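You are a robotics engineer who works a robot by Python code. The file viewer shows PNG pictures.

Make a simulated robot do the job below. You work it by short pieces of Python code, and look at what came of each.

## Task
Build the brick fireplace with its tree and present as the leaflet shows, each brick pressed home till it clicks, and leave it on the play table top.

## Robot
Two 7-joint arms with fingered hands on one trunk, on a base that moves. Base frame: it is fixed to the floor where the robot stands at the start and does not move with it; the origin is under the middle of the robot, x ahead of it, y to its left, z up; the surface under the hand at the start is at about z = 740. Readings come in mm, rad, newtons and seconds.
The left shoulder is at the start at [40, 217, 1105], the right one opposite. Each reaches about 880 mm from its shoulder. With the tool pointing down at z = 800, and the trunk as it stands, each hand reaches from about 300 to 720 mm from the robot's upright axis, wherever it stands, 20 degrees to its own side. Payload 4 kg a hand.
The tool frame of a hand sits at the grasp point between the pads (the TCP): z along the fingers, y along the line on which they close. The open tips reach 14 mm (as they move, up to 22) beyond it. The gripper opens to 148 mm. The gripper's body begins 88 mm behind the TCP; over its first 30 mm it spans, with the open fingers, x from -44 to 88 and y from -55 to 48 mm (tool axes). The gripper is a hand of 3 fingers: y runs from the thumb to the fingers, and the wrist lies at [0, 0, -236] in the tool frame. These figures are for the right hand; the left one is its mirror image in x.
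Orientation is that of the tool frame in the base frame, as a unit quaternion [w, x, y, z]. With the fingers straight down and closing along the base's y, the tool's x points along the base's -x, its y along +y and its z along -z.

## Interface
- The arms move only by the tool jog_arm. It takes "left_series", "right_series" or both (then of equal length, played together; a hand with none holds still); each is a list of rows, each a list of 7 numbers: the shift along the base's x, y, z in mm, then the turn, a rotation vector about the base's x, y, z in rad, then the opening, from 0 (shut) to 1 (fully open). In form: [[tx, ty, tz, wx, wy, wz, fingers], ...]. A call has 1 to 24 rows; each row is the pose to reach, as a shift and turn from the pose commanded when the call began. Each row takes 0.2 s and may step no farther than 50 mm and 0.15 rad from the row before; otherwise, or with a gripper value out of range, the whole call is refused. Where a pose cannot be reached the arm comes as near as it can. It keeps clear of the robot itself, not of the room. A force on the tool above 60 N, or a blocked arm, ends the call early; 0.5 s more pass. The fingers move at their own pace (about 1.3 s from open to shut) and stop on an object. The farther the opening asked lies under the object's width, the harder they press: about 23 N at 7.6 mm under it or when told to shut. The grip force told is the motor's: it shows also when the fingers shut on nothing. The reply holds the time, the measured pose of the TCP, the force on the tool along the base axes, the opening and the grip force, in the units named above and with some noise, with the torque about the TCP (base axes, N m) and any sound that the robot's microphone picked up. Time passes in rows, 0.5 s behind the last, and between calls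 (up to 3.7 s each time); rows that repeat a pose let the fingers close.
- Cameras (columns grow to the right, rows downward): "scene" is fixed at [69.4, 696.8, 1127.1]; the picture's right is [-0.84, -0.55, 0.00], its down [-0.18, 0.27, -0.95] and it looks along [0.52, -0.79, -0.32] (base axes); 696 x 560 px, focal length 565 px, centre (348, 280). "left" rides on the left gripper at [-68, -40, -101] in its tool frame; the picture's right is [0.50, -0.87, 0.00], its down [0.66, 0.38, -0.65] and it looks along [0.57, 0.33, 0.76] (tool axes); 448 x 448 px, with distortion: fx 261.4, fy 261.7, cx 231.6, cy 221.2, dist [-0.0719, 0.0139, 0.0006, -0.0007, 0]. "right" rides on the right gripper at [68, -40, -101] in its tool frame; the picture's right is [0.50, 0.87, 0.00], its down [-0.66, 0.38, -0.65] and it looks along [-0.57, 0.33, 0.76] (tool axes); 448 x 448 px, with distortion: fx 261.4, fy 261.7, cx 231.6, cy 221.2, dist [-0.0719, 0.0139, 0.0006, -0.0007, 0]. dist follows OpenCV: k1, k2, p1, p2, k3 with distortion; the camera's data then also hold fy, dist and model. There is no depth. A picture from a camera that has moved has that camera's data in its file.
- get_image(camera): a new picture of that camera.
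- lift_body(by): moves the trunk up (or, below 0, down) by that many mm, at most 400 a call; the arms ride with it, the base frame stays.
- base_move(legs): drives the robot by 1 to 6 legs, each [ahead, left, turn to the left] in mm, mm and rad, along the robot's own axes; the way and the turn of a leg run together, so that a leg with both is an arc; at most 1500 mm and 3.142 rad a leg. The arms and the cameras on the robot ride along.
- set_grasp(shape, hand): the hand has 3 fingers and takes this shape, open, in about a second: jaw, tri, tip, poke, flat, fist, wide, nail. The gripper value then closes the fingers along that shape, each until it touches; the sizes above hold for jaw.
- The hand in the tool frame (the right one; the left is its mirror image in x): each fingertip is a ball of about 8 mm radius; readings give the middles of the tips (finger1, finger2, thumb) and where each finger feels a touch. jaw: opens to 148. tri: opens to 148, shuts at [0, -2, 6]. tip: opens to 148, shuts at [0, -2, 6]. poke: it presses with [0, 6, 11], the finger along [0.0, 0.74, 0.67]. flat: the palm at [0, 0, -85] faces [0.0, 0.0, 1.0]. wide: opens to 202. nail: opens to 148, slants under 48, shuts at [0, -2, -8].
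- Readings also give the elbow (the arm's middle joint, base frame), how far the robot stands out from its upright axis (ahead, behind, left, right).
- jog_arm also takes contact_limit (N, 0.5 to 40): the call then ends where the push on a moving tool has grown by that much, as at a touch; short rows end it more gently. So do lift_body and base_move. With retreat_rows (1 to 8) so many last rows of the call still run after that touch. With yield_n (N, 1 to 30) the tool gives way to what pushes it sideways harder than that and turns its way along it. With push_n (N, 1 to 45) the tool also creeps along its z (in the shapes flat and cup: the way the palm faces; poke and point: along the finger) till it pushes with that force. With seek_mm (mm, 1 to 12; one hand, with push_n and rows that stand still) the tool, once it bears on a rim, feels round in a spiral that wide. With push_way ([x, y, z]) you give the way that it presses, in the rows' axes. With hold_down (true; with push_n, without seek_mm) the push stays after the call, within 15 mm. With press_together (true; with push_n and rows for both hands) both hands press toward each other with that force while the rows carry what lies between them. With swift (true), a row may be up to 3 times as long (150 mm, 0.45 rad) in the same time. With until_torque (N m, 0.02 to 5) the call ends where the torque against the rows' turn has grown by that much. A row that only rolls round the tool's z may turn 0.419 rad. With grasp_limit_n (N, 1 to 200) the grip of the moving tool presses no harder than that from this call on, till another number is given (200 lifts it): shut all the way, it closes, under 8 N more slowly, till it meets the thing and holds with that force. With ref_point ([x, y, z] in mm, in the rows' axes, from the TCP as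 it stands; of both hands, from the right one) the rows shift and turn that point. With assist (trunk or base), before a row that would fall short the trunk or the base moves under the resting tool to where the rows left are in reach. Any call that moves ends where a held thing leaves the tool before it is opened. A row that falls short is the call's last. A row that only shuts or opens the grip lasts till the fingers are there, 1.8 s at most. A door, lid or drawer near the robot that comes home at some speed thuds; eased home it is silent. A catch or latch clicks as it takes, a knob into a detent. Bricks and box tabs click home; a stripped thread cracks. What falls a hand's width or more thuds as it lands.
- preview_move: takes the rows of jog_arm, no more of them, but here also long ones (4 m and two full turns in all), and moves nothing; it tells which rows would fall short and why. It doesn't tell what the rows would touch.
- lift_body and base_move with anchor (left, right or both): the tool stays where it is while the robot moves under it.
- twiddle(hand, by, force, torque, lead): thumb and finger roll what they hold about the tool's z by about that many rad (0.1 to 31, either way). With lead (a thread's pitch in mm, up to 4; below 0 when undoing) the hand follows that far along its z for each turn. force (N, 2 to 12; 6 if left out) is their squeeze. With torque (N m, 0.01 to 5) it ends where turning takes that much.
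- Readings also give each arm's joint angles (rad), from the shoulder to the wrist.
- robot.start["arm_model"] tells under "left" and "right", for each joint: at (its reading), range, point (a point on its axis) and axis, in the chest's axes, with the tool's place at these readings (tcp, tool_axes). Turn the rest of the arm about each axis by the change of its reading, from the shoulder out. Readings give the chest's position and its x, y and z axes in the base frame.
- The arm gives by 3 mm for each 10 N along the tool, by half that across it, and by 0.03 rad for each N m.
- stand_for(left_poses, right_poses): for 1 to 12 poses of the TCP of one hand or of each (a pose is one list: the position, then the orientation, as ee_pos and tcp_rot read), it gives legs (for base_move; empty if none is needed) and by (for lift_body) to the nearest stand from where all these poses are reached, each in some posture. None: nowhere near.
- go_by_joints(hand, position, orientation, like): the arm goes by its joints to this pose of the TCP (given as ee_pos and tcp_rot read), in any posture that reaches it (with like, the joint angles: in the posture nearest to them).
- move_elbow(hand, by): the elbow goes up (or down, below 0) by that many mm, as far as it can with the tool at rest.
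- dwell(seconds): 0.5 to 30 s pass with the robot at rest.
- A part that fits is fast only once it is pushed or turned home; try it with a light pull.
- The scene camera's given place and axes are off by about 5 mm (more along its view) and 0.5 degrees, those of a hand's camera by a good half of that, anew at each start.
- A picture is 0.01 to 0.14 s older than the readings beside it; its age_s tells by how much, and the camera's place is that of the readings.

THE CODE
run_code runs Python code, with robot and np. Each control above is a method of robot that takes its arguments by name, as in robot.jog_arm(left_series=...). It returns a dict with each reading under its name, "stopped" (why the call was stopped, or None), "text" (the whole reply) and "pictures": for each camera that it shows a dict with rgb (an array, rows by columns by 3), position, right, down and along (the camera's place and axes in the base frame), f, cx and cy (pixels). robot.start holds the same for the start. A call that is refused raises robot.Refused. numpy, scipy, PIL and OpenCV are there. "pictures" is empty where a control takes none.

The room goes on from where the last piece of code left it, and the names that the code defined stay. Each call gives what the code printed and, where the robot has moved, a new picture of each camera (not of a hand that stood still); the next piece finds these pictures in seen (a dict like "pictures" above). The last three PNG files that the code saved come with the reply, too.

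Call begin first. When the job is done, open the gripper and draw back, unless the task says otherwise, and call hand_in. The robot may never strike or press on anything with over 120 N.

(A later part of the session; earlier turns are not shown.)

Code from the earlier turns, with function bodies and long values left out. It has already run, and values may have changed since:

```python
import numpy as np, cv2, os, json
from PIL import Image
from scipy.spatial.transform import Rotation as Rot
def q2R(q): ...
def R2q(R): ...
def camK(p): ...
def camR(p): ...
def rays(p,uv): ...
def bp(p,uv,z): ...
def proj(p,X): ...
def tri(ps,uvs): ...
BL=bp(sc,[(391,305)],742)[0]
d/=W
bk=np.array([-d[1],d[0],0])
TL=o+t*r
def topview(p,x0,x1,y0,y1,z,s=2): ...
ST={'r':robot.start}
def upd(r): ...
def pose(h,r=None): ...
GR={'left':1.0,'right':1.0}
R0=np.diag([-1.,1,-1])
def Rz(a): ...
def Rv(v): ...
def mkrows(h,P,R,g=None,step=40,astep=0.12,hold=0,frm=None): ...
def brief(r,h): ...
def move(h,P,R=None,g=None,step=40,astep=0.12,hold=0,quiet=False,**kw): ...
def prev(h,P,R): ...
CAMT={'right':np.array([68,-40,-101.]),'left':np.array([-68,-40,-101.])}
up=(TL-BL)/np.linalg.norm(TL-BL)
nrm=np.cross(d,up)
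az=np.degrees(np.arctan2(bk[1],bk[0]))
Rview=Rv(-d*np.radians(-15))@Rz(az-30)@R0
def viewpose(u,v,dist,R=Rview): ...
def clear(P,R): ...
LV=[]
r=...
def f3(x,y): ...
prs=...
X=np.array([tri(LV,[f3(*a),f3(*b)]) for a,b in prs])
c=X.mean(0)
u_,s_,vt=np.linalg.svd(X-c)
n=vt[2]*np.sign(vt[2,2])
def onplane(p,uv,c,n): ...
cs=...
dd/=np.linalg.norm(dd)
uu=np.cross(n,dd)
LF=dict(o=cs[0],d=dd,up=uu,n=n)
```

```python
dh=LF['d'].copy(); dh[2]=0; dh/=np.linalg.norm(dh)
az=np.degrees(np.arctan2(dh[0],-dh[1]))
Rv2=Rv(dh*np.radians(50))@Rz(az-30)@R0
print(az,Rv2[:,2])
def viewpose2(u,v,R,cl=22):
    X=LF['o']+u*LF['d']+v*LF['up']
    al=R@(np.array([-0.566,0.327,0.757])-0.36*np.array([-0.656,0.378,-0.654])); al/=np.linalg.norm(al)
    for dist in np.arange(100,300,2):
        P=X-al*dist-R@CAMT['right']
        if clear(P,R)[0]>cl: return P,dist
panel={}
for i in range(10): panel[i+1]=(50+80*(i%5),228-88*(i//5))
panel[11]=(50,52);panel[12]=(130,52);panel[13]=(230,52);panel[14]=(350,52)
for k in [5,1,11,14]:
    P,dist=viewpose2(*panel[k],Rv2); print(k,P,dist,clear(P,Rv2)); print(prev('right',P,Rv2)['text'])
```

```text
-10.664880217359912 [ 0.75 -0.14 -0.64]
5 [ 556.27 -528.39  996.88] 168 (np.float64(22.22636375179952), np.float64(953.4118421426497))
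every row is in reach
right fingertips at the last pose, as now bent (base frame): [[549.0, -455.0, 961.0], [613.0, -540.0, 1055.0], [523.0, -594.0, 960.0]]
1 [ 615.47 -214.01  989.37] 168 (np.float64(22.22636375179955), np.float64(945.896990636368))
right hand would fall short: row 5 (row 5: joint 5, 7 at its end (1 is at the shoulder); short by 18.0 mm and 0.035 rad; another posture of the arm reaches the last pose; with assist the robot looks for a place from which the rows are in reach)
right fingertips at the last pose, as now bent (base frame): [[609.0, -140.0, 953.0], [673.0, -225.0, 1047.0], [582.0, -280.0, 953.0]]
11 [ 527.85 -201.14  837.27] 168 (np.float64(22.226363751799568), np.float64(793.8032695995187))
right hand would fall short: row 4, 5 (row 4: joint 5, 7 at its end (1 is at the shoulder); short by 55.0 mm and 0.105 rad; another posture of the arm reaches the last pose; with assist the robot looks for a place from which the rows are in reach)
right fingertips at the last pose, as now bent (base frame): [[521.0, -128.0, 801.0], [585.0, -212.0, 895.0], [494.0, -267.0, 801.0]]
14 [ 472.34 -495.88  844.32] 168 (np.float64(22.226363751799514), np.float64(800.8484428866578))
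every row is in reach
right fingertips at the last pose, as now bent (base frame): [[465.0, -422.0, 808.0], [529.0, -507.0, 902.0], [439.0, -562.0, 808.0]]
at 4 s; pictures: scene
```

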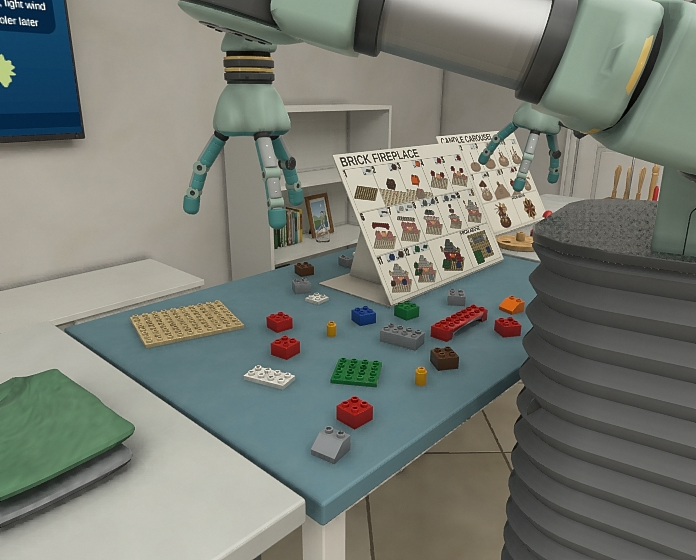

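```python
def snap(h):
    return robot.get_image(camera=h)['pictures'][h]
def rect(p,u,v,w=100,hh=100,s=7):
    us=np.arange(u-w/2,u+w/2,1/s); vs=np.arange(v+hh/2,v-hh/2,-1/s)
    U,V=np.meshgrid(us,vs)
    X=LF['o']+U.reshape(-1,1)*LF['d']+V.reshape(-1,1)*LF['up']
    uv=proj(p,X).astype(np.float32).reshape(U.shape+(2,))
    return cv2.remap(p['rgb'],uv[...,0],uv[...,1],cv2.INTER_LANCZOS4)
def ok(h,P,R):
    t=prev(h,P,R)['text']
    if 'every row is in reach' in t: return True
    print(t); return False
PV={}
def seepanel(k,R):
    P,dist=viewpose2(*panel[k],R)
    if ok('right',P,R):
        move('right',P,R,hold=2,step=30)
        ps=[snap('right') for i in range(3)]
        p=dict(ps[-1]); p['rgb']=np.mean([q['rgb'] for q in ps],0).astype(np.uint8); PV[k]=p
P,_=viewpose2(*panel[10],Rv2)
move('right',P+LF['n']*50,Rv2)
for k in [10,14,13,9,4,5]: seepanel(k,Rv2)
Image.fromarray(np.hstack([rect(PV[k],*panel[k],110,100,8) for k in (13,14)])).save('a.png')
Image.fromarray(np.hstack([rect(PV[k],*panel[k],100,100,8) for k in (9,10)])).save('b.png')
Image.fromarray(np.hstack([rect(PV[k],*panel[k],100,100,8) for k in (4,5)])).save('c.png')
```

```text
right t=6 P [ 470.1 -512.3  945. ] rot [  8.81 -50.34 -38.27] F [-0.3, -0.5, 0.4] w 148.0 gf 0.1 stop None []
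right t=8 P [ 513.5 -520.4  920.3] rot [  7.96 -50.32 -38.13] F [0.1, 0.7, 0.3] w 148.0 gf 0.0 stop None []
right t=12 P [ 475.4 -496.9  844.4] rot [  8.69 -49.95 -38.  ] F [1.4, -0.4, 0.2] w 148.0 gf 0.1 stop None []
right hand would fall short: row 1, 2, 3 (row 1: joint 5 at its end (1 is at the shoulder); short by 19.0 mm and 0.017 rad; another posture of the arm reaches the last pose; with assist the robot looks for a place from which the rows are in reach)
right fingertips at the last pose, as now bent (base frame): [[483.0, -306.0, 807.0], [547.0, -391.0, 901.0], [457.0, -446.0, 806.0]]
right t=13 P [ 524.2 -445.5  918.6] rot [  8.93 -50.58 -37.9 ] F [0.1, 0.6, 0.7] w 148.0 gf 0.0 stop None []
right t=14 P [ 573.4 -450.1  995.6] rot [  8.57 -50.08 -37.77] F [0.8, -0.5, -0.2] w 148.0 gf 0.0 stop None []
right t=16 P [ 558.6 -527.9  996.6] rot [  8.69 -50.46 -38.14] F [0.9, -0.6, -0.2] w 148.0 gf 0.0 stop None []
Traceback (most recent call last):
  File "code8", line 24, in <module>
    Image.fromarray(np.hstack([rect(PV[k],*panel[k],110,100,8) for k in (13,14)])).save('a.png')
                                    ~~^^^
KeyError: 13
at 16 s; pictures: scene, right
```

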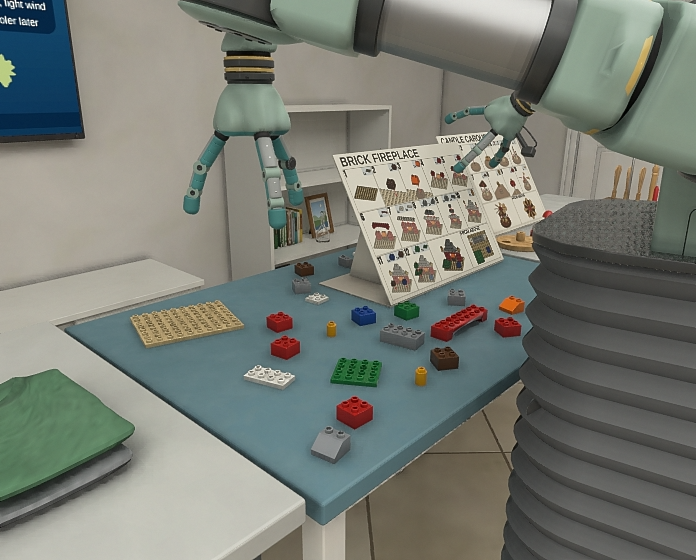

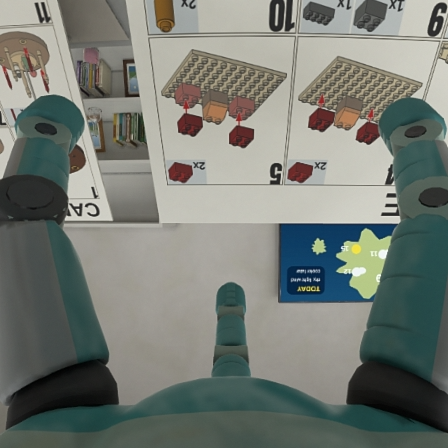

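```python
Image.fromarray(rect(PV[14],310,52,200,100,8)).save('a.png')
Image.fromarray(np.hstack([rect(PV[k],*panel[k],100,100,8) for k in (9,10)])).save('b.png')
Image.fromarray(np.hstack([rect(PV[k],*panel[k],100,100,8) for k in (4,5)])).save('c.png')
```

```text
at 16 s; pictures: a.png, b.png, c.png
```

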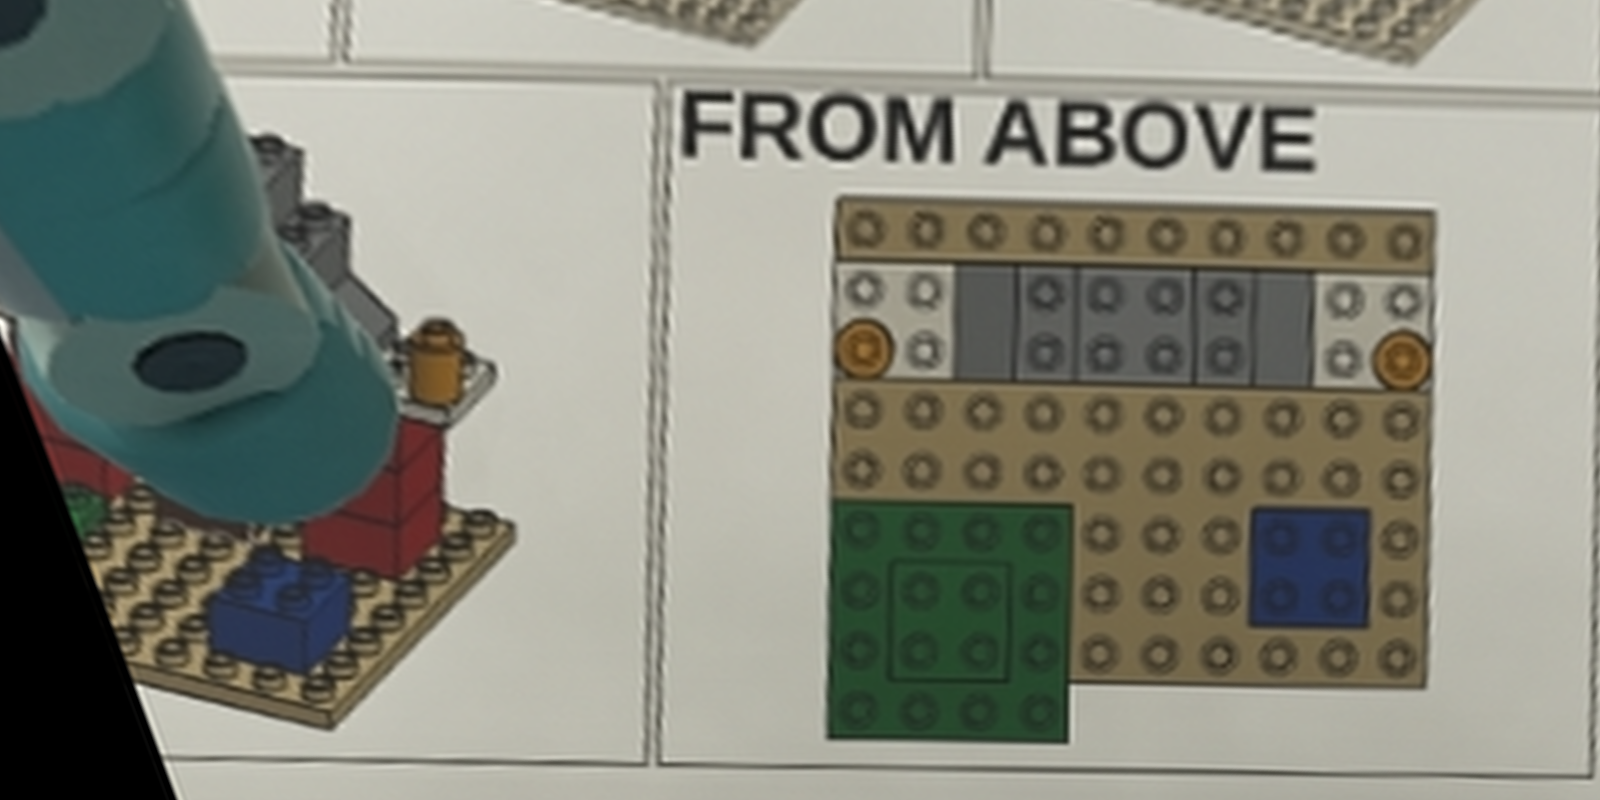

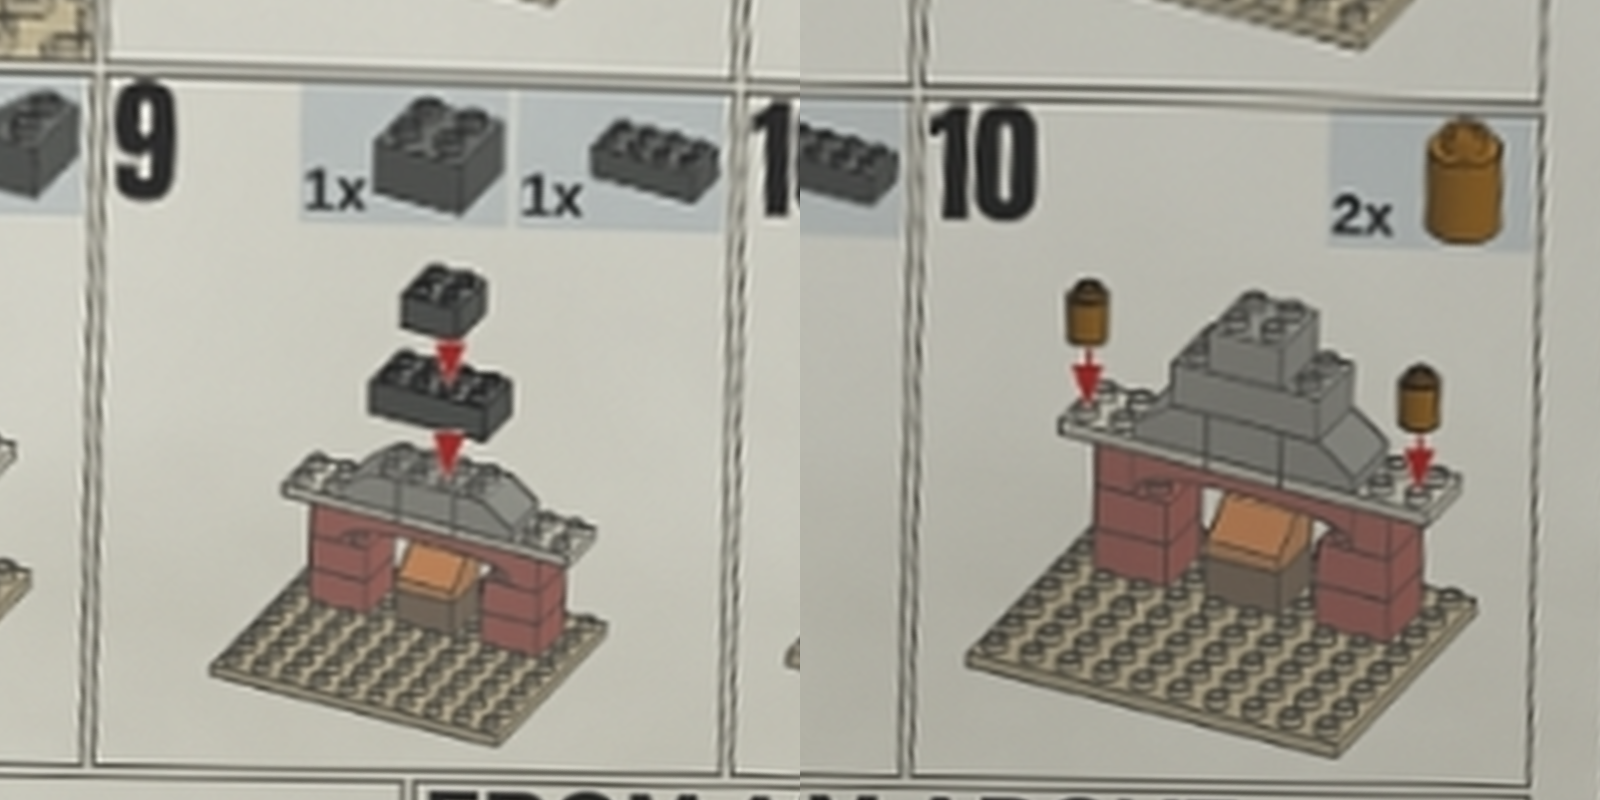

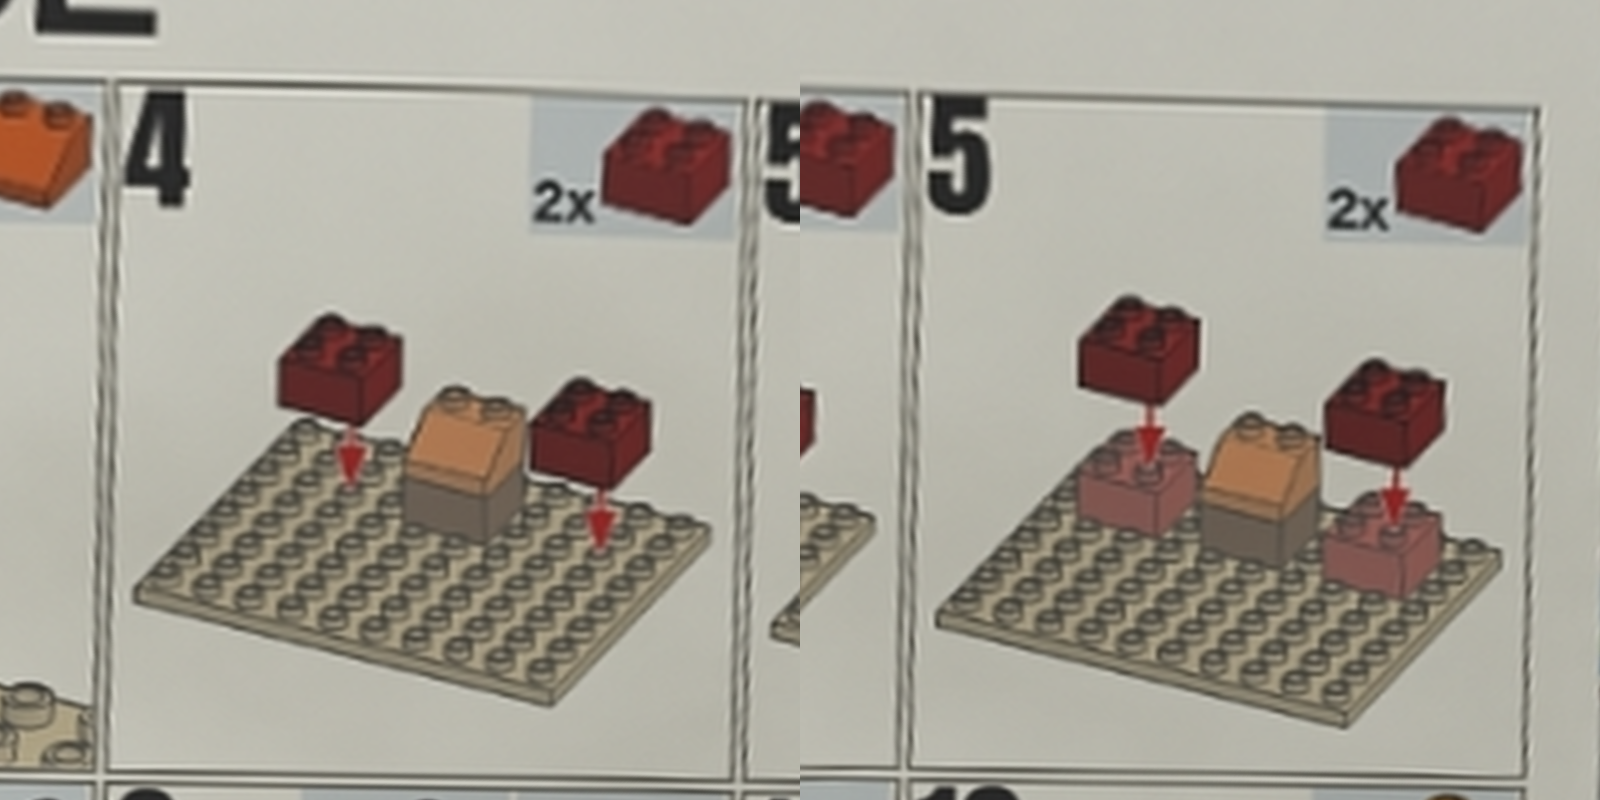

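```python
def seepanel2(k):
    for tilt,yaw in [(50,0),(42,0),(35,0),(35,15),(28,0),(28,15),(20,0)]:
        R=Rv(dh*np.radians(tilt))@Rz(az-30+yaw)@R0
        P,dist=viewpose2(*panel[k],R,24)
        if clear(P,R)[1]<790: continue
        if 'every row' in prev('right',P,R)['text']:
            p0,Rc=pose('right')
            # check the midpoint clearance
            Rm=Rv(Rot.from_matrix(R@Rc.T).as_rotvec()/2)@Rc
            if clear((P+p0)/2,Rm)[0]<15: continue
            print(k,tilt,yaw,dist)
            move('right',P,R,hold=2,step=30)
            ps=[snap('right') for i in range(3)]
            p=dict(ps[-1]); p['rgb']=np.mean([q['rgb'] for q in ps],0).astype(np.uint8); PV[k]=p
            return
    print('none',k)
for k in [3,8,13,12,7,2,6,11]: seepanel2(k)
def pan(ks,name):
    Image.fromarray(np.hstack([rect(PV[k],*panel[k],100,100,8) for k in ks if k in PV])).save(name)
pan((2,3),'a.png');pan((6,7),'b.png');pan((8,13),'c.png')
```

```text
3 50 0 170
right t=19 P [ 578.3 -368.9  992.6] rot [  8.33 -50.23 -37.91] F [0.0, 0.1, 0.4] w 148.0 gf 0.1 stop None []
8 42 0 188
right t=20 P [ 532.4 -366.8  931. ] rot [  7.18 -42.35 -38.76] F [-0.4, -0.7, -0.1] w 148.0 gf 0.1 stop None []
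13 35 0 202
right t=21 P [ 480.8 -375.7  868.2] rot [  6.06 -35.4  -39.44] F [0.5, -0.6, -0.7] w 148.0 gf 0.0 stop None []
12 35 0 202
right t=22 P [ 499.2 -284.3  864.8] rot [  6.29 -34.43 -39.42] F [0.1, 0.2, -0.5] w 148.0 gf 0.0 stop None ['right hand out of reach, approached as far as the arm can: row 4 (row 4: joint 5, 7 at its end (1 is at the shoulder); short by 10.0 mm and 0.017 rad)']
7 42 0 188
right t=24 P [ 548.6 -283.   927.7] rot [  7.06 -42.09 -38.75] F [0.5, 0.3, 0.0] w 148.0 gf 0.1 stop None []
2 50 0 170
right t=25 P [ 596.8 -292.2  994.4] rot [  8.57 -50.47 -38.03] F [-0.2, 0.4, -0.1] w 148.0 gf 0.1 stop None []
6 35 0 202
right t=26 P [ 558.  -206.   938.2] rot [  5.94 -35.18 -39.45] F [0.0, -0.2, -0.5] w 148.0 gf 0.0 stop None []
11 35 15 200
right t=28 P [ 512.2 -196.6  860.9] rot [  1.41 -34.84 -24.75] F [0.0, -0.3, -0.5] w 148.0 gf 0.1 stop None []
at 28 s; pictures: scene, right, a.png, b.png, c.png
```

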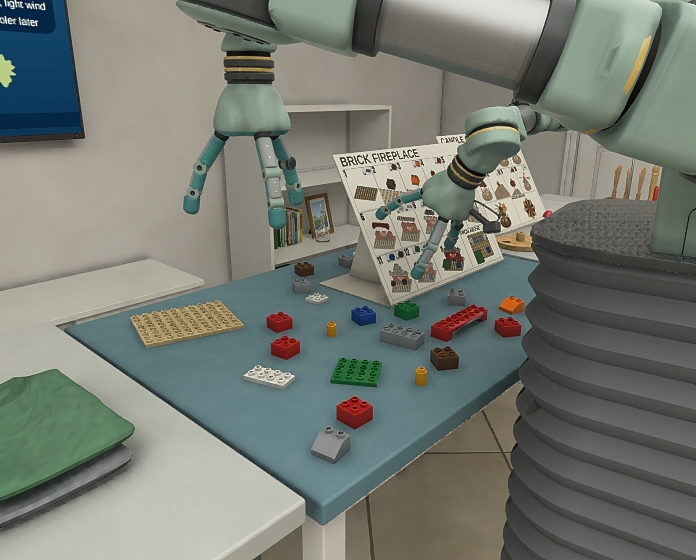

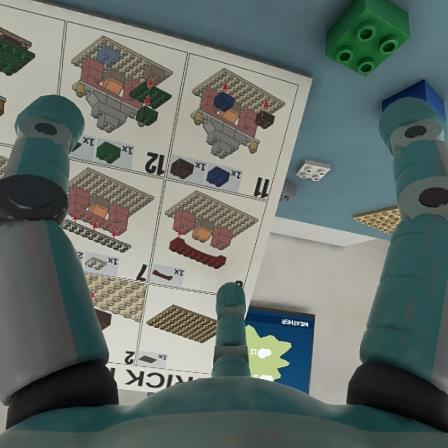

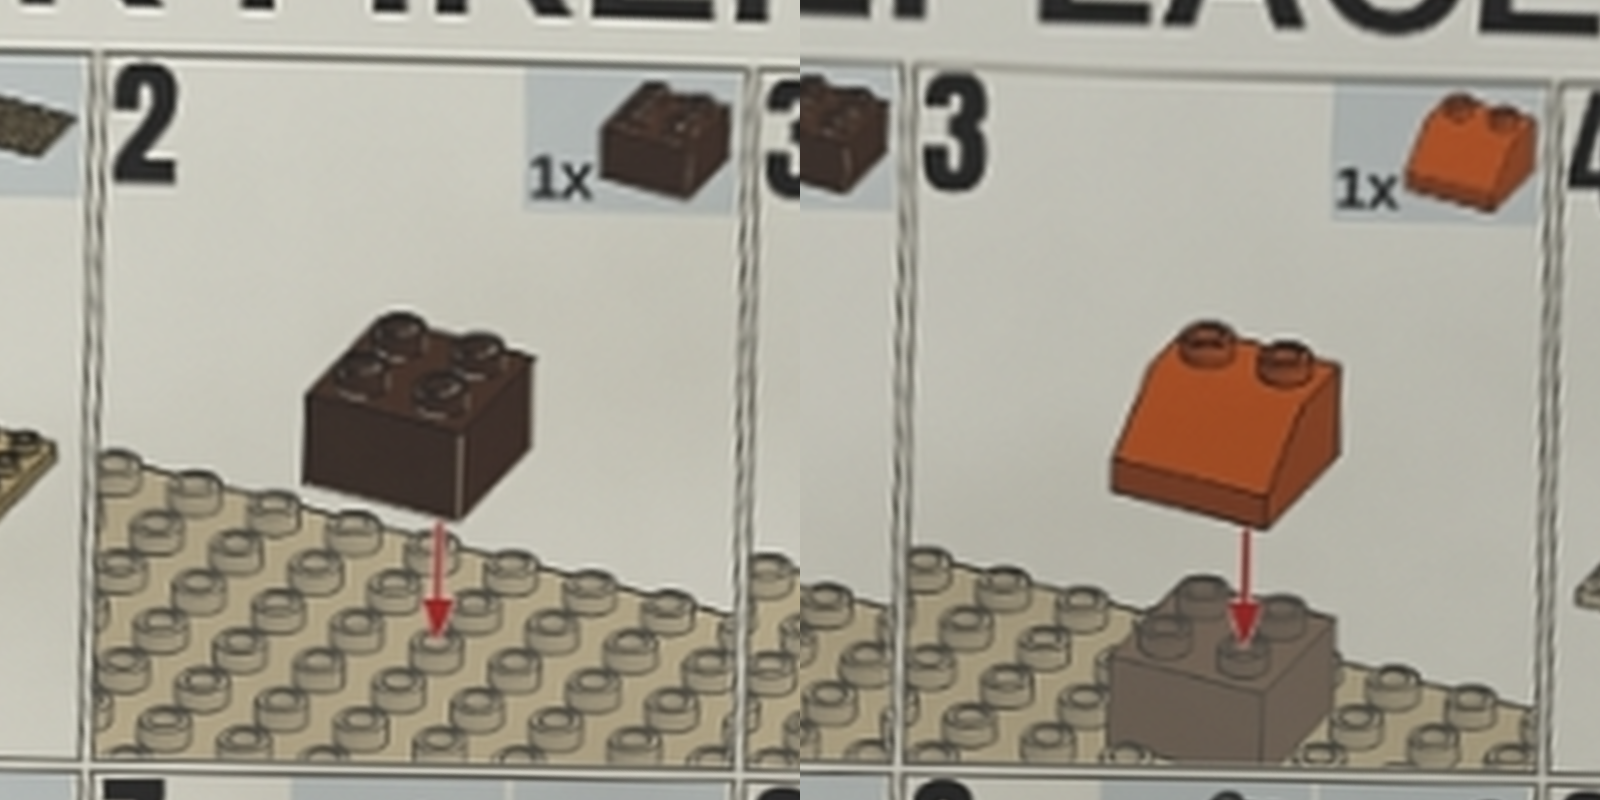

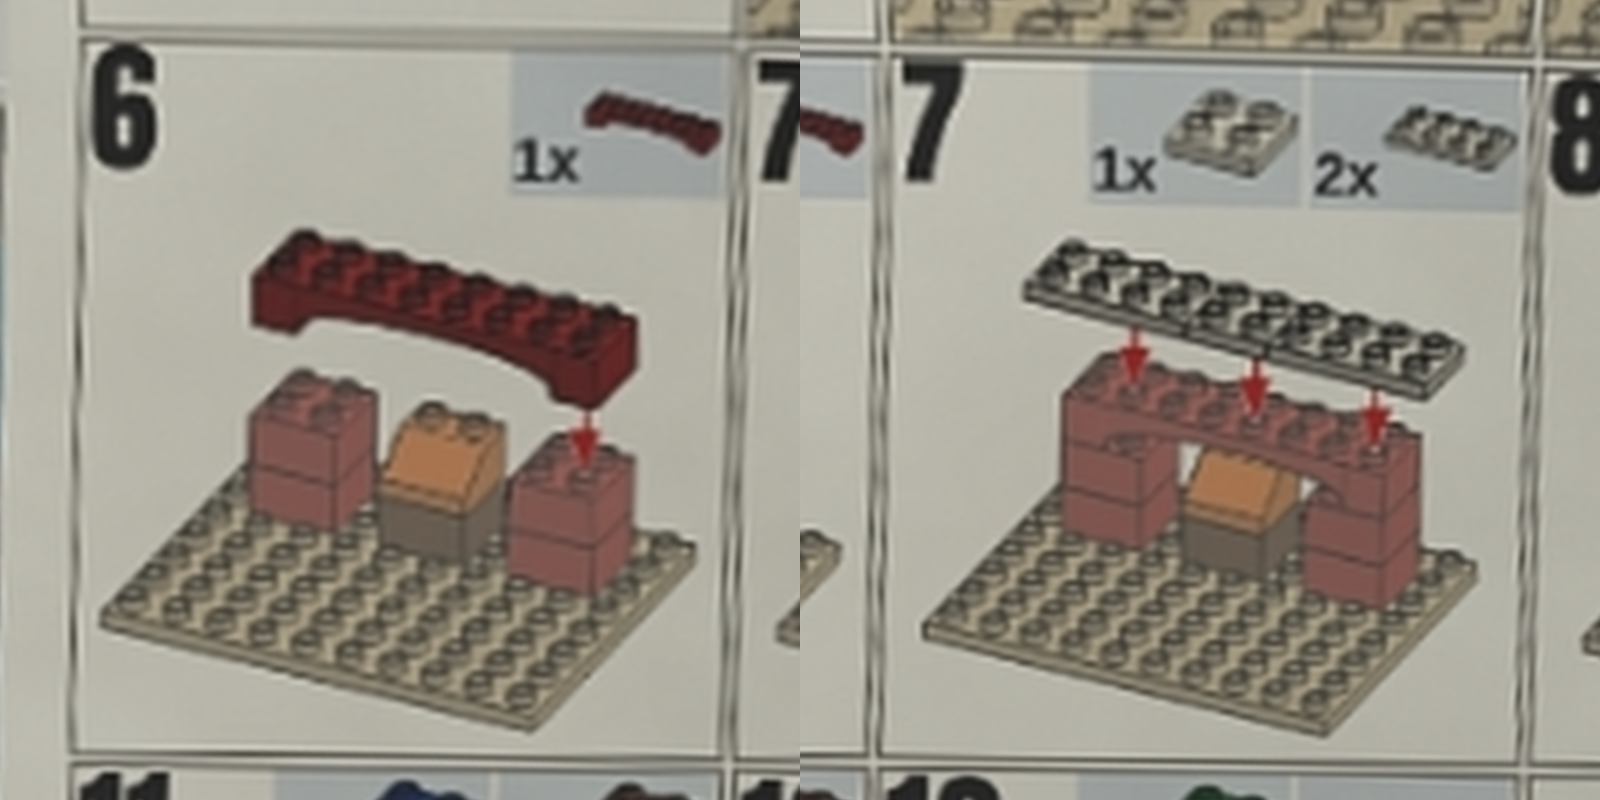

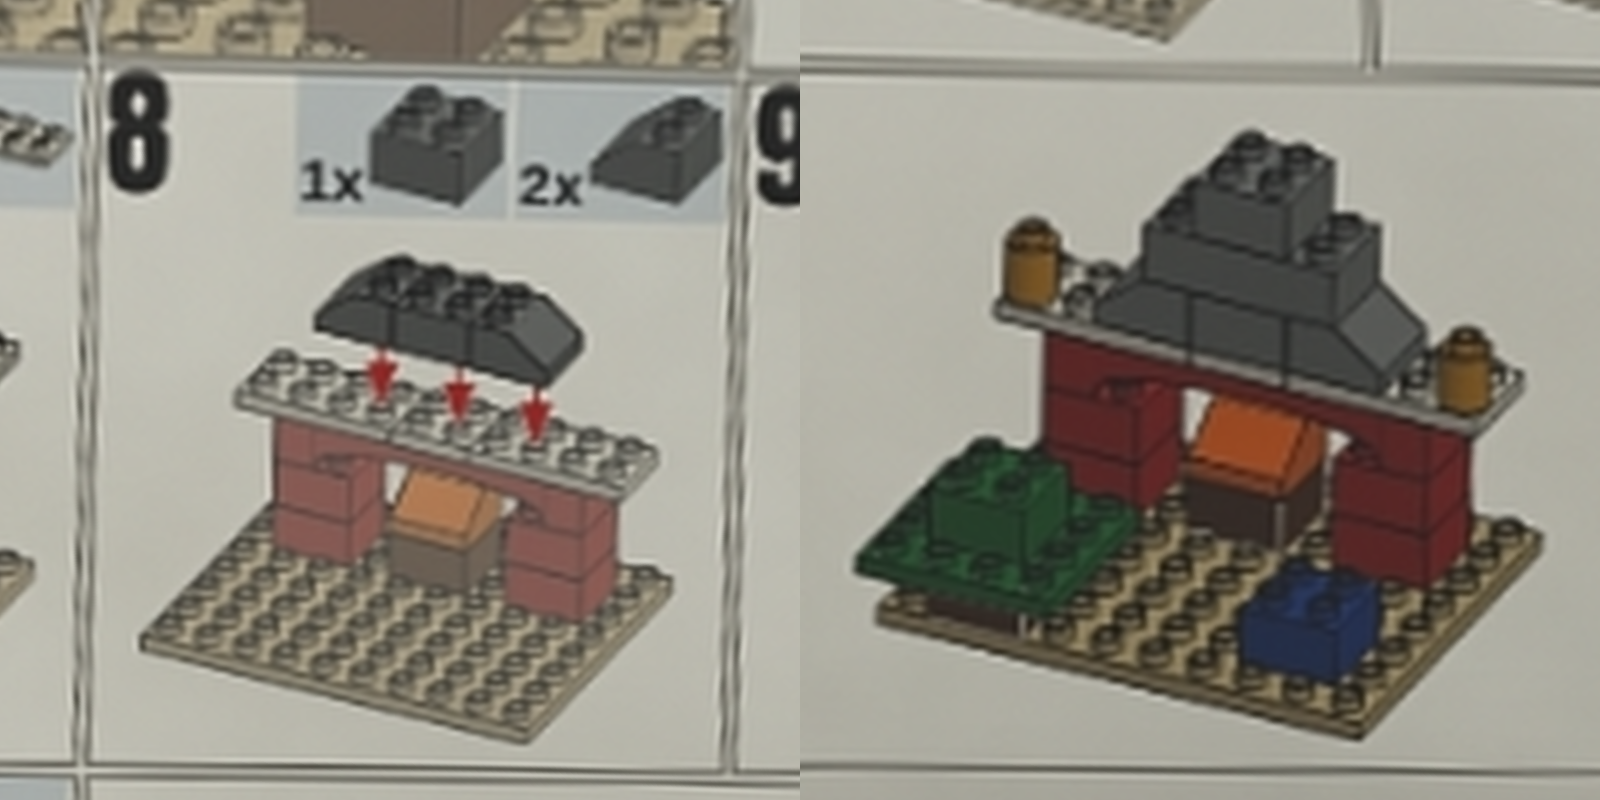

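```python
pan((11,12),'d.png')
```

```text
at 28 s; pictures: d.png
```

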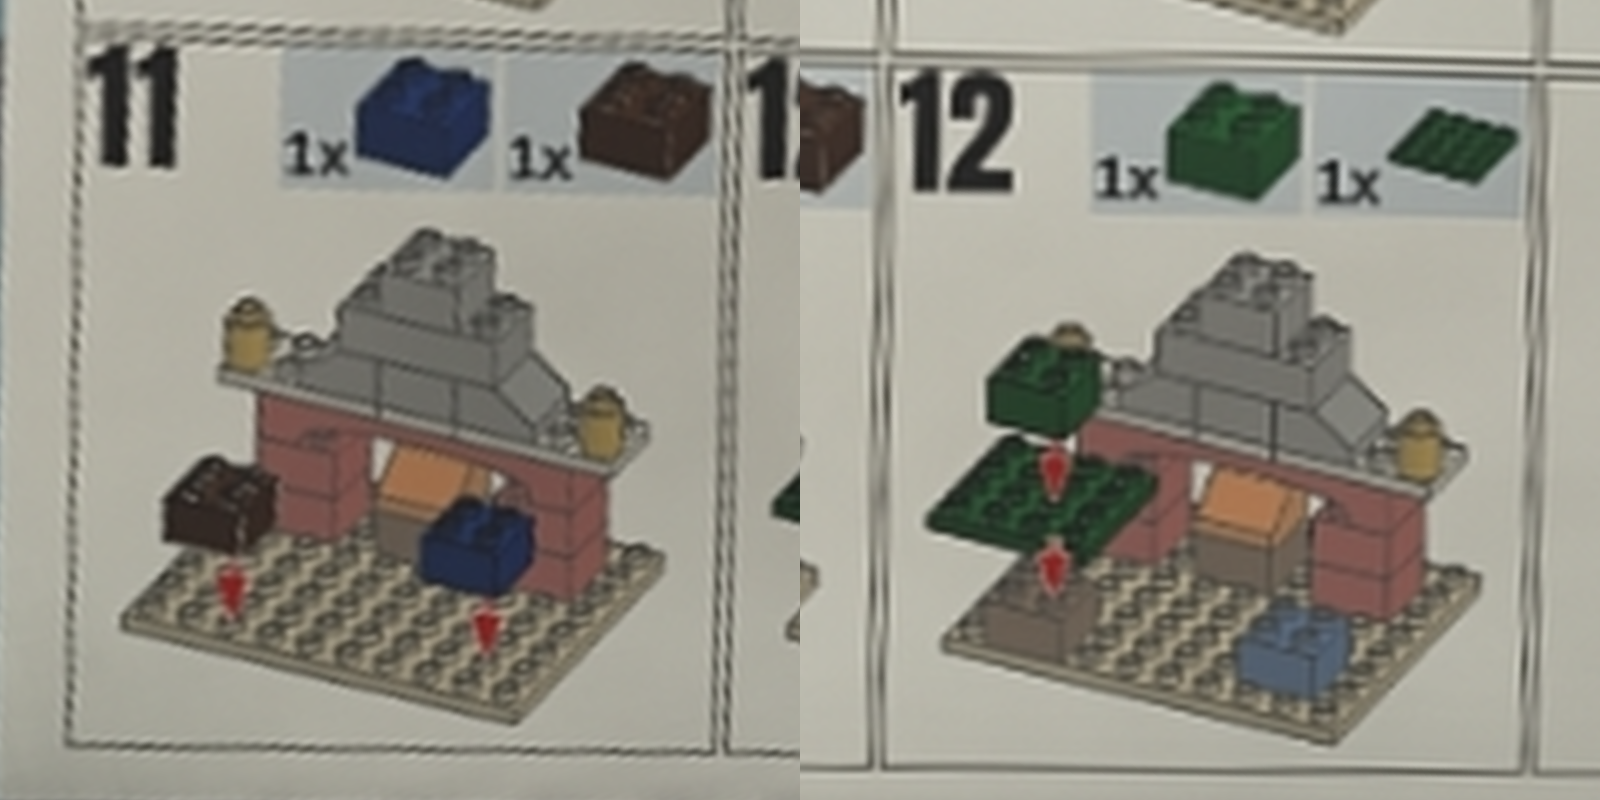

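```python
P,R=pose('right')
move('right',P+LF['n']*50+[0,0,40],R)
move('right',[440,-180,970],R0,hold=2)
def grip(h,g,n=1,**kw):
    GR[h]=g
    return upd(robot.jog_arm(**{h+'_series':[[0,0,0,0,0,0,float(g)]]*n},**kw))
pics=[]
for sh in ['jaw','tri','tip','nail']:
    r=upd(robot.set_grasp(shape=sh,hand='left'))
    print(sh,r['left_fingertips'],r['left_grip_width'])
    for g in [0.6,0.45,0.3,0.21,0.1,0.0]:
        r=grip('left',g,2)
        print('  ',g,r['left_fingertips'],r['left_grip_width'],r['left_grip_force'])
        if g==0.21: pics.append((snap('left')['rgb'],snap('scene')['rgb'][60:284,140:364]))
    grip('left',1.0,2)
Image.fromarray(np.vstack([np.hstack([a for a,b in pics]),np.hstack([cv2.resize(b,(448,448),interpolation=cv2.INTER_CUBIC) for a,b in pics])])).save('a.png')
```

```text
right t=29 P [ 471.2 -189.4  924.3] rot [  1.53 -35.43 -24.64] F [0.2, 0.5, 0.1] w 148.0 gf 0.1 stop None []
right t=31 P [ 439.9 -180.9  969.7] rot [0.11 0.11 0.  ] F [0.8, 0.1, 0.9] w 148.0 gf 0.1 stop None []
jaw [[-71.5, 40.5, 6.4], [70.3, 40.8, 5.7], [-0.3, -82.6, 6.7]] 147.8
   0.6 [[-44.7, 27.3, 6.3], [44.4, 25.7, 6.9], [-0.6, -52.6, 6.1]] 89.2 0.0
   0.45 [[-34.9, 19.7, 5.9], [35.1, 20.2, 5.7], [-0.4, -41.3, 6.3]] 66.3 0.1
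   0.3 [[-25.4, 15.2, 6.0], [24.8, 15.0, 5.8], [0.1, -29.8, 5.9]] 43.0 0.1
   0.21 [[-19.3, 11.3, 5.8], [19.9, 11.2, 6.1], [-0.5, -24.4, 6.4]] 28.1 0.0
   0.1 [[-12.0, 6.5, 6.1], [11.2, 7.1, 6.0], [-0.2, -15.8, 5.2]] 13.5 0.1
   0.0 [[-5.8, 2.8, 5.6], [5.0, 2.5, 6.2], [0.2, -6.0, 6.1]] 0.0 23.5
tri [[-71.6, 40.7, 5.9], [71.9, 40.9, 6.1], [0.3, -81.8, 5.4]] 146.9
   0.6 [[-45.3, 25.8, 5.9], [45.0, 25.8, 6.3], [-0.2, -51.3, 6.3]] 88.9 0.0
   0.45 [[-35.7, 21.1, 6.0], [35.4, 20.9, 6.2], [-0.1, -41.9, 6.7]] 65.4 0.0
   0.3 [[-25.4, 14.3, 5.6], [25.4, 14.8, 5.2], [-0.6, -30.1, 6.3]] 44.7 0.1
   0.21 [[-18.5, 9.9, 5.4], [17.9, 10.1, 4.7], [0.7, -22.2, 5.4]] 30.1 0.0
   0.1 [[-12.9, 6.4, 3.8], [11.6, 7.5, 5.2], [-0.5, -14.9, 6.9]] 15.4 0.0
   0.0 [[-4.8, 3.7, 5.9], [5.0, 4.2, 5.8], [-0.2, -5.6, 6.3]] 0.1 22.2
tip [[-71.4, 40.8, 6.0], [70.6, 40.7, 5.6], [-0.5, -81.7, 6.0]] 147.9
   0.6 [[-44.7, 26.6, 6.0], [44.9, 26.5, 6.5], [0.0, -51.9, 5.7]] 88.1 0.0
   0.45 [[-34.6, 21.3, 5.5], [35.7, 19.7, 6.2], [0.0, -39.9, 5.6]] 66.0 0.1
   0.3 [[-25.4, 14.4, 5.4], [25.5, 15.2, 5.9], [0.1, -29.9, 5.9]] 44.1 0.1
   0.21 [[-18.6, 10.8, 5.7], [18.4, 10.8, 6.1], [0.2, -23.5, 5.6]] 31.3 0.1
   0.1 [[-7.2, 4.2, 2.7], [7.0, 3.8, 3.3], [-0.3, -9.0, 3.0]] 13.2 0.0
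   0.0 [[-4.1, 4.1, 5.5], [5.0, 4.5, 6.3], [0.4, -5.2, 6.1]] 0.0 22.6
nail [[-71.0, 41.3, 5.4], [69.7, 40.9, 6.3], [0.3, -82.0, 4.8]] 146.8
   0.6 [[-44.5, 25.3, 6.3], [44.7, 25.8, 5.6], [0.1, -53.1, 5.7]] 88.6 0.1
   0.45 [[-34.9, 20.3, 2.8], [35.7, 20.0, 3.4], [-0.2, -40.1, 3.0]] 66.0 0.0
   0.3 [[-27.5, 14.6, -8.0], [26.1, 15.0, -8.1], [-0.3, -29.6, -8.4]] 46.9 0.1
   0.21 [[-19.3, 10.8, -8.5], [18.4, 11.3, -9.1], [0.5, -23.7, -8.8]] 30.5 0.0
   0.1 [[-11.7, 7.1, -8.7], [11.8, 6.4, -9.8], [-0.2, -15.2, -8.7]] 14.5 0.0
   0.0 [[-5.2, 2.8, -8.3], [5.3, 3.0, -7.4], [0.2, -6.1, -8.2]] 0.0 23.0
at 75 s; pictures: scene, right, a.png
```

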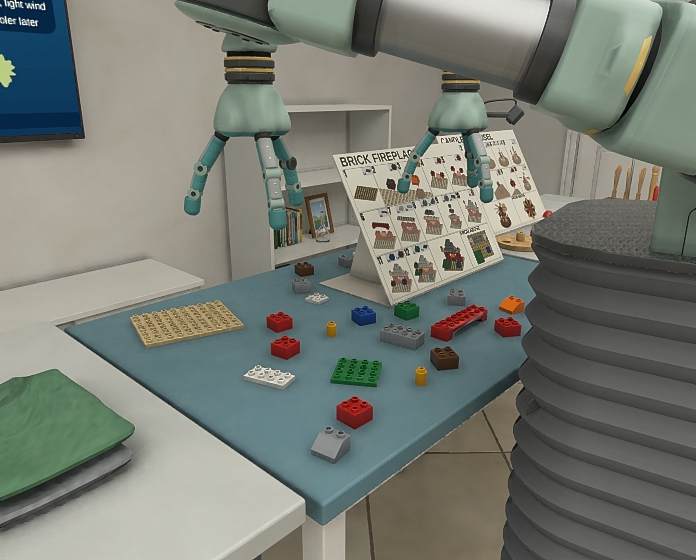

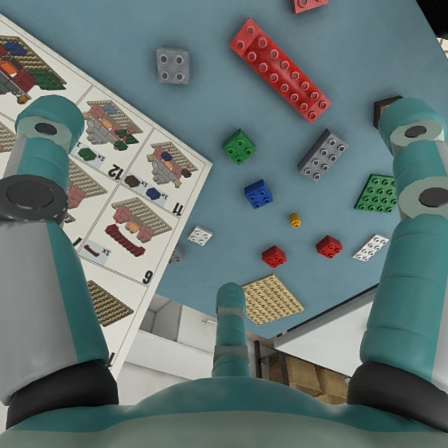

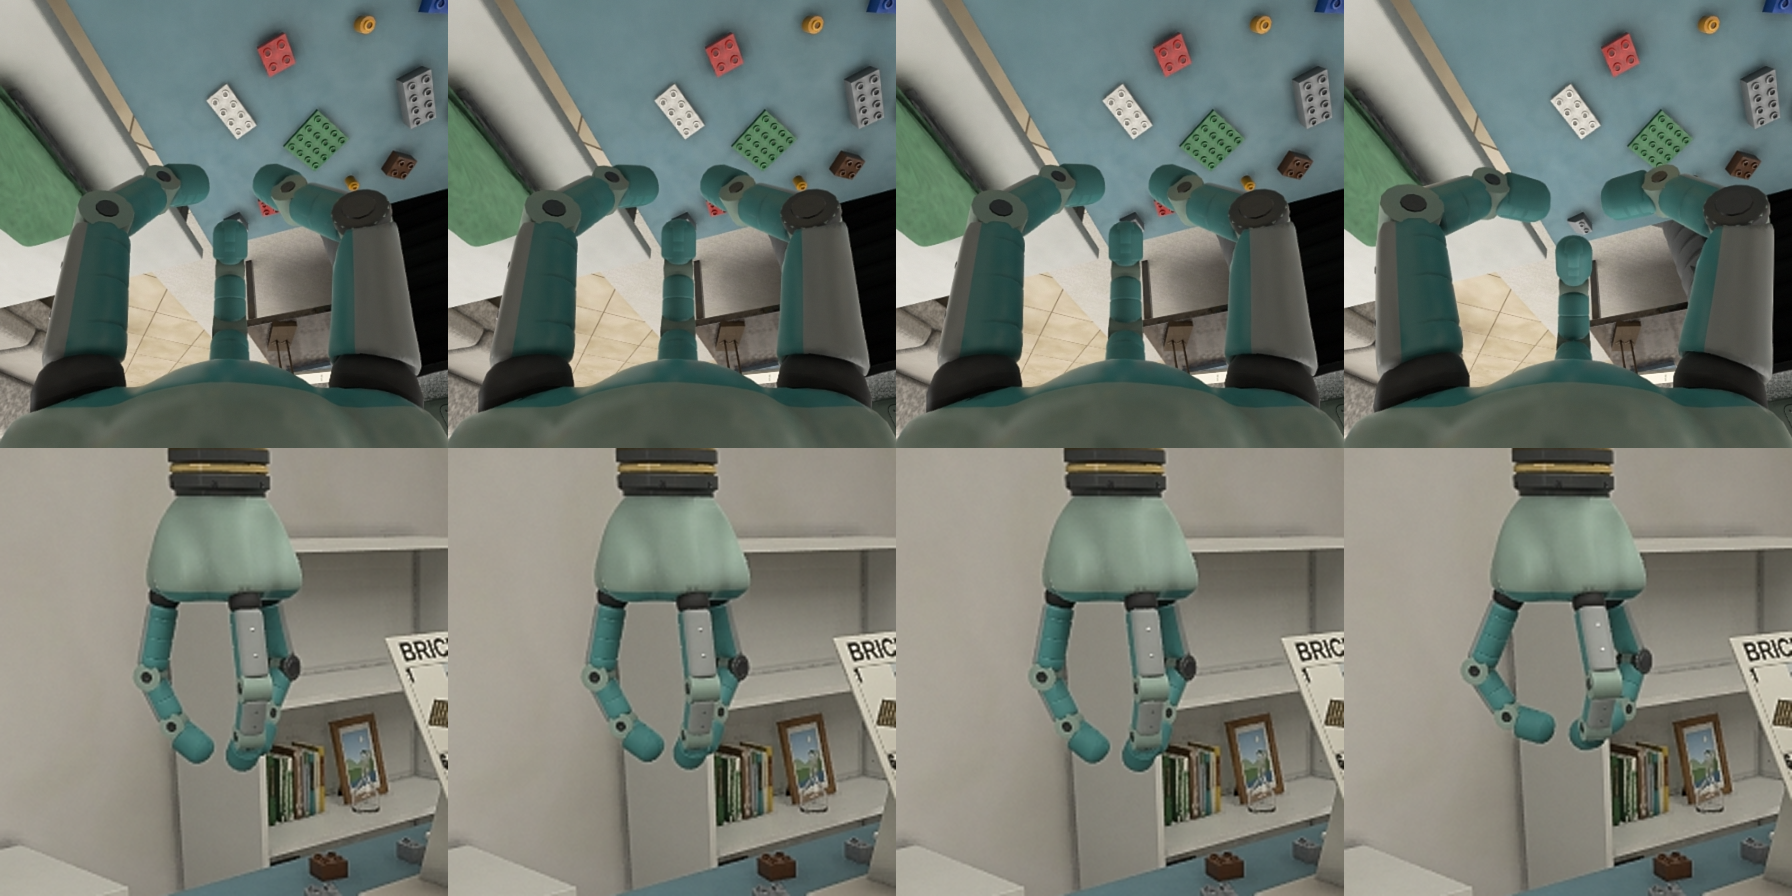

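```python
upd(robot.set_grasp(shape='jaw',hand='left')); GR['left']=1.0
AM=robot.start['arm_model']
def chest(r=None):
    r=r or ST['r']; A=np.array(r['chest axes']).T
    u,s,vt=np.linalg.svd(A); return np.array(r['chest position']),u@vt
def fk(h,q,ch=None,full=False):
    m=AM[h]; R=np.eye(3); t=np.zeros(3); pts=[];axs=[]
    for i in range(7):
        a=np.array(m['axis'][i]); a/=np.linalg.norm(a); p=np.array(m['point'][i])
        pts.append(R@p+t); axs.append(R@a)
        Ri=Rv(a*(q[i]-m['at'][i])); t=R@(p-Ri@p)+t; R=R@Ri
    P=R@np.array(m['tcp'])+t; Rt=R@np.array(m['tool_axes']).T
    cp,cR=ch or chest()
    if full: return cR@P+cp,cR@Rt,np.array(pts)@cR.T+cp,np.array(axs)@cR.T
    return cR@P+cp,cR@Rt
for h in ['left','right']:
    P,R=fk(h,ST['r'][h+'_joint angles']); print(P,pose(h)[0],np.degrees(Rot.from_matrix(R@pose(h)[1].T).as_rotvec()))
def ik(h,P,R,q0,ch=None,it=60):
    q=np.array(q0,float); lim=np.array(AM[h]['range'])
    for k in range(it):
        p,Rt,pts,axs=fk(h,q,ch,True)
        e=np.r_[(P-p)/300,Rot.from_matrix(R@Rt.T).as_rotvec()]
        if np.linalg.norm(e)<1e-3: break
        J=np.vstack([np.cross(axs,p-pts).T/300,axs.T])
        free=np.ones(7,bool)
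        for _ in range(3):
            Jf=J*free; dq=Jf.T@np.linalg.solve(Jf@Jf.T+1e-3*np.eye(6),e)
            bad=((q+dq<lim[:,0]+0.03)&(dq<0))|((q+dq>lim[:,1]-0.03)&(dq>0))
            if not (bad&free).any(): break
            free&=~bad
        dq*=min(1,0.3/max(1e-9,np.abs(dq).max())); q=np.clip(q+dq,lim[:,0]+0.03,lim[:,1]-0.03)
    return q,np.linalg.norm(e[:3])*300,np.linalg.norm(e[3:])
for h,y in [('left',200),('left',100),('left',-100),('left',-250),('right',-250),('right',0)]:
  for dz in (0,-100):
    cp,cR=chest(); ch=(cp+[0,0,dz],cR)
    q=ST['r'][h+'_joint angles']; best=0
    for x in range(500,900,10):
        q,e1,e2=ik(h,np.array([x,y,760.]),R0,q,ch)
        if e1<2: best=x
    print(h,y,dz,best)
print(ST['r']['stands out'])
print(robot.stand_for(left_poses=[[800,100,760,0,0,1,0]])['text'])
```

```text
[549.66 167.73 986.  ] [566.5 164.3 978.4] [-0.35 -0.81  0.11]
[ 424.88 -176.88  977.37] [ 439.9 -180.9  969.7] [-0.23 -0.94 -0.05]
left 200 0 670
left 200 -100 680
left 100 0 660
left 100 -100 670
left -100 0 590
left -100 -100 600
left -250 0 0
left -250 -100 0
right -250 0 670
right -250 -100 680
right 0 0 640
right 0 -100 650
[660.0, 275.0, 441.0, 504.0]
legs: [[75.0, 75.0, 0.0], [0.0, 0.0, -1.571]]
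by: 0.0
at 76 s; pictures: scene
```

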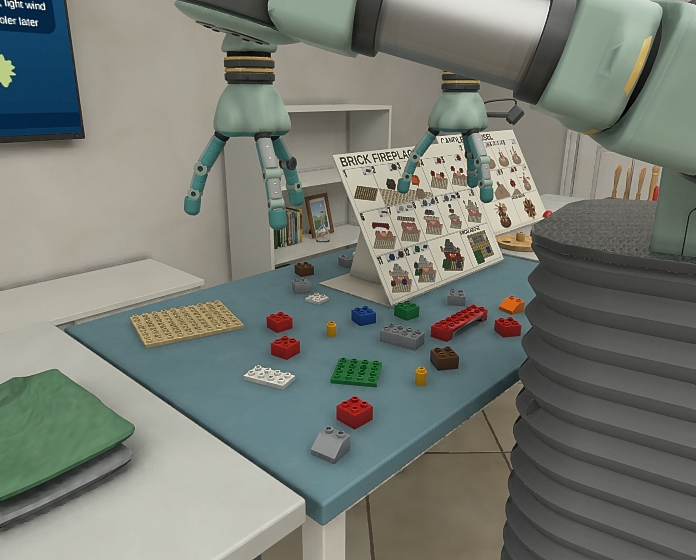

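```python
def yawof(R):
    M=R@R0.T; return np.degrees(np.arctan2(M[1,0]-M[0,1],M[0,0]+M[1,1]))
def Ry(a): return Rz(a)@R0
r=move('left',[600,160,1000],Ry(100))
r=move('left',[640,140,1000],Ry(165),hold=2)
SV=[snap('left')]
print(r['left_joint angles'])
Image.fromarray(SV[0]['rgb'][::-1,::-1]).resize((1344,1344),Image.LANCZOS).save('a.png')
```

```text
left t=80 P [ 601.4  160.2 1000. ] rot [  0.39   0.   100.23] F [-0.2, -0.2, 0.2] w 146.8 gf 0.1 stop None []
left t=83 P [ 637.1  140.8 1000.3] rot [  0.17  -0.66 164.71] F [-0.5, 0.9, -0.7] w 146.8 gf 0.1 stop None []
[1.794, 0.293, -1.538, 0.965, -2.238, 2.201, 1.211]
at 83 s; pictures: scene, left, a.png
```

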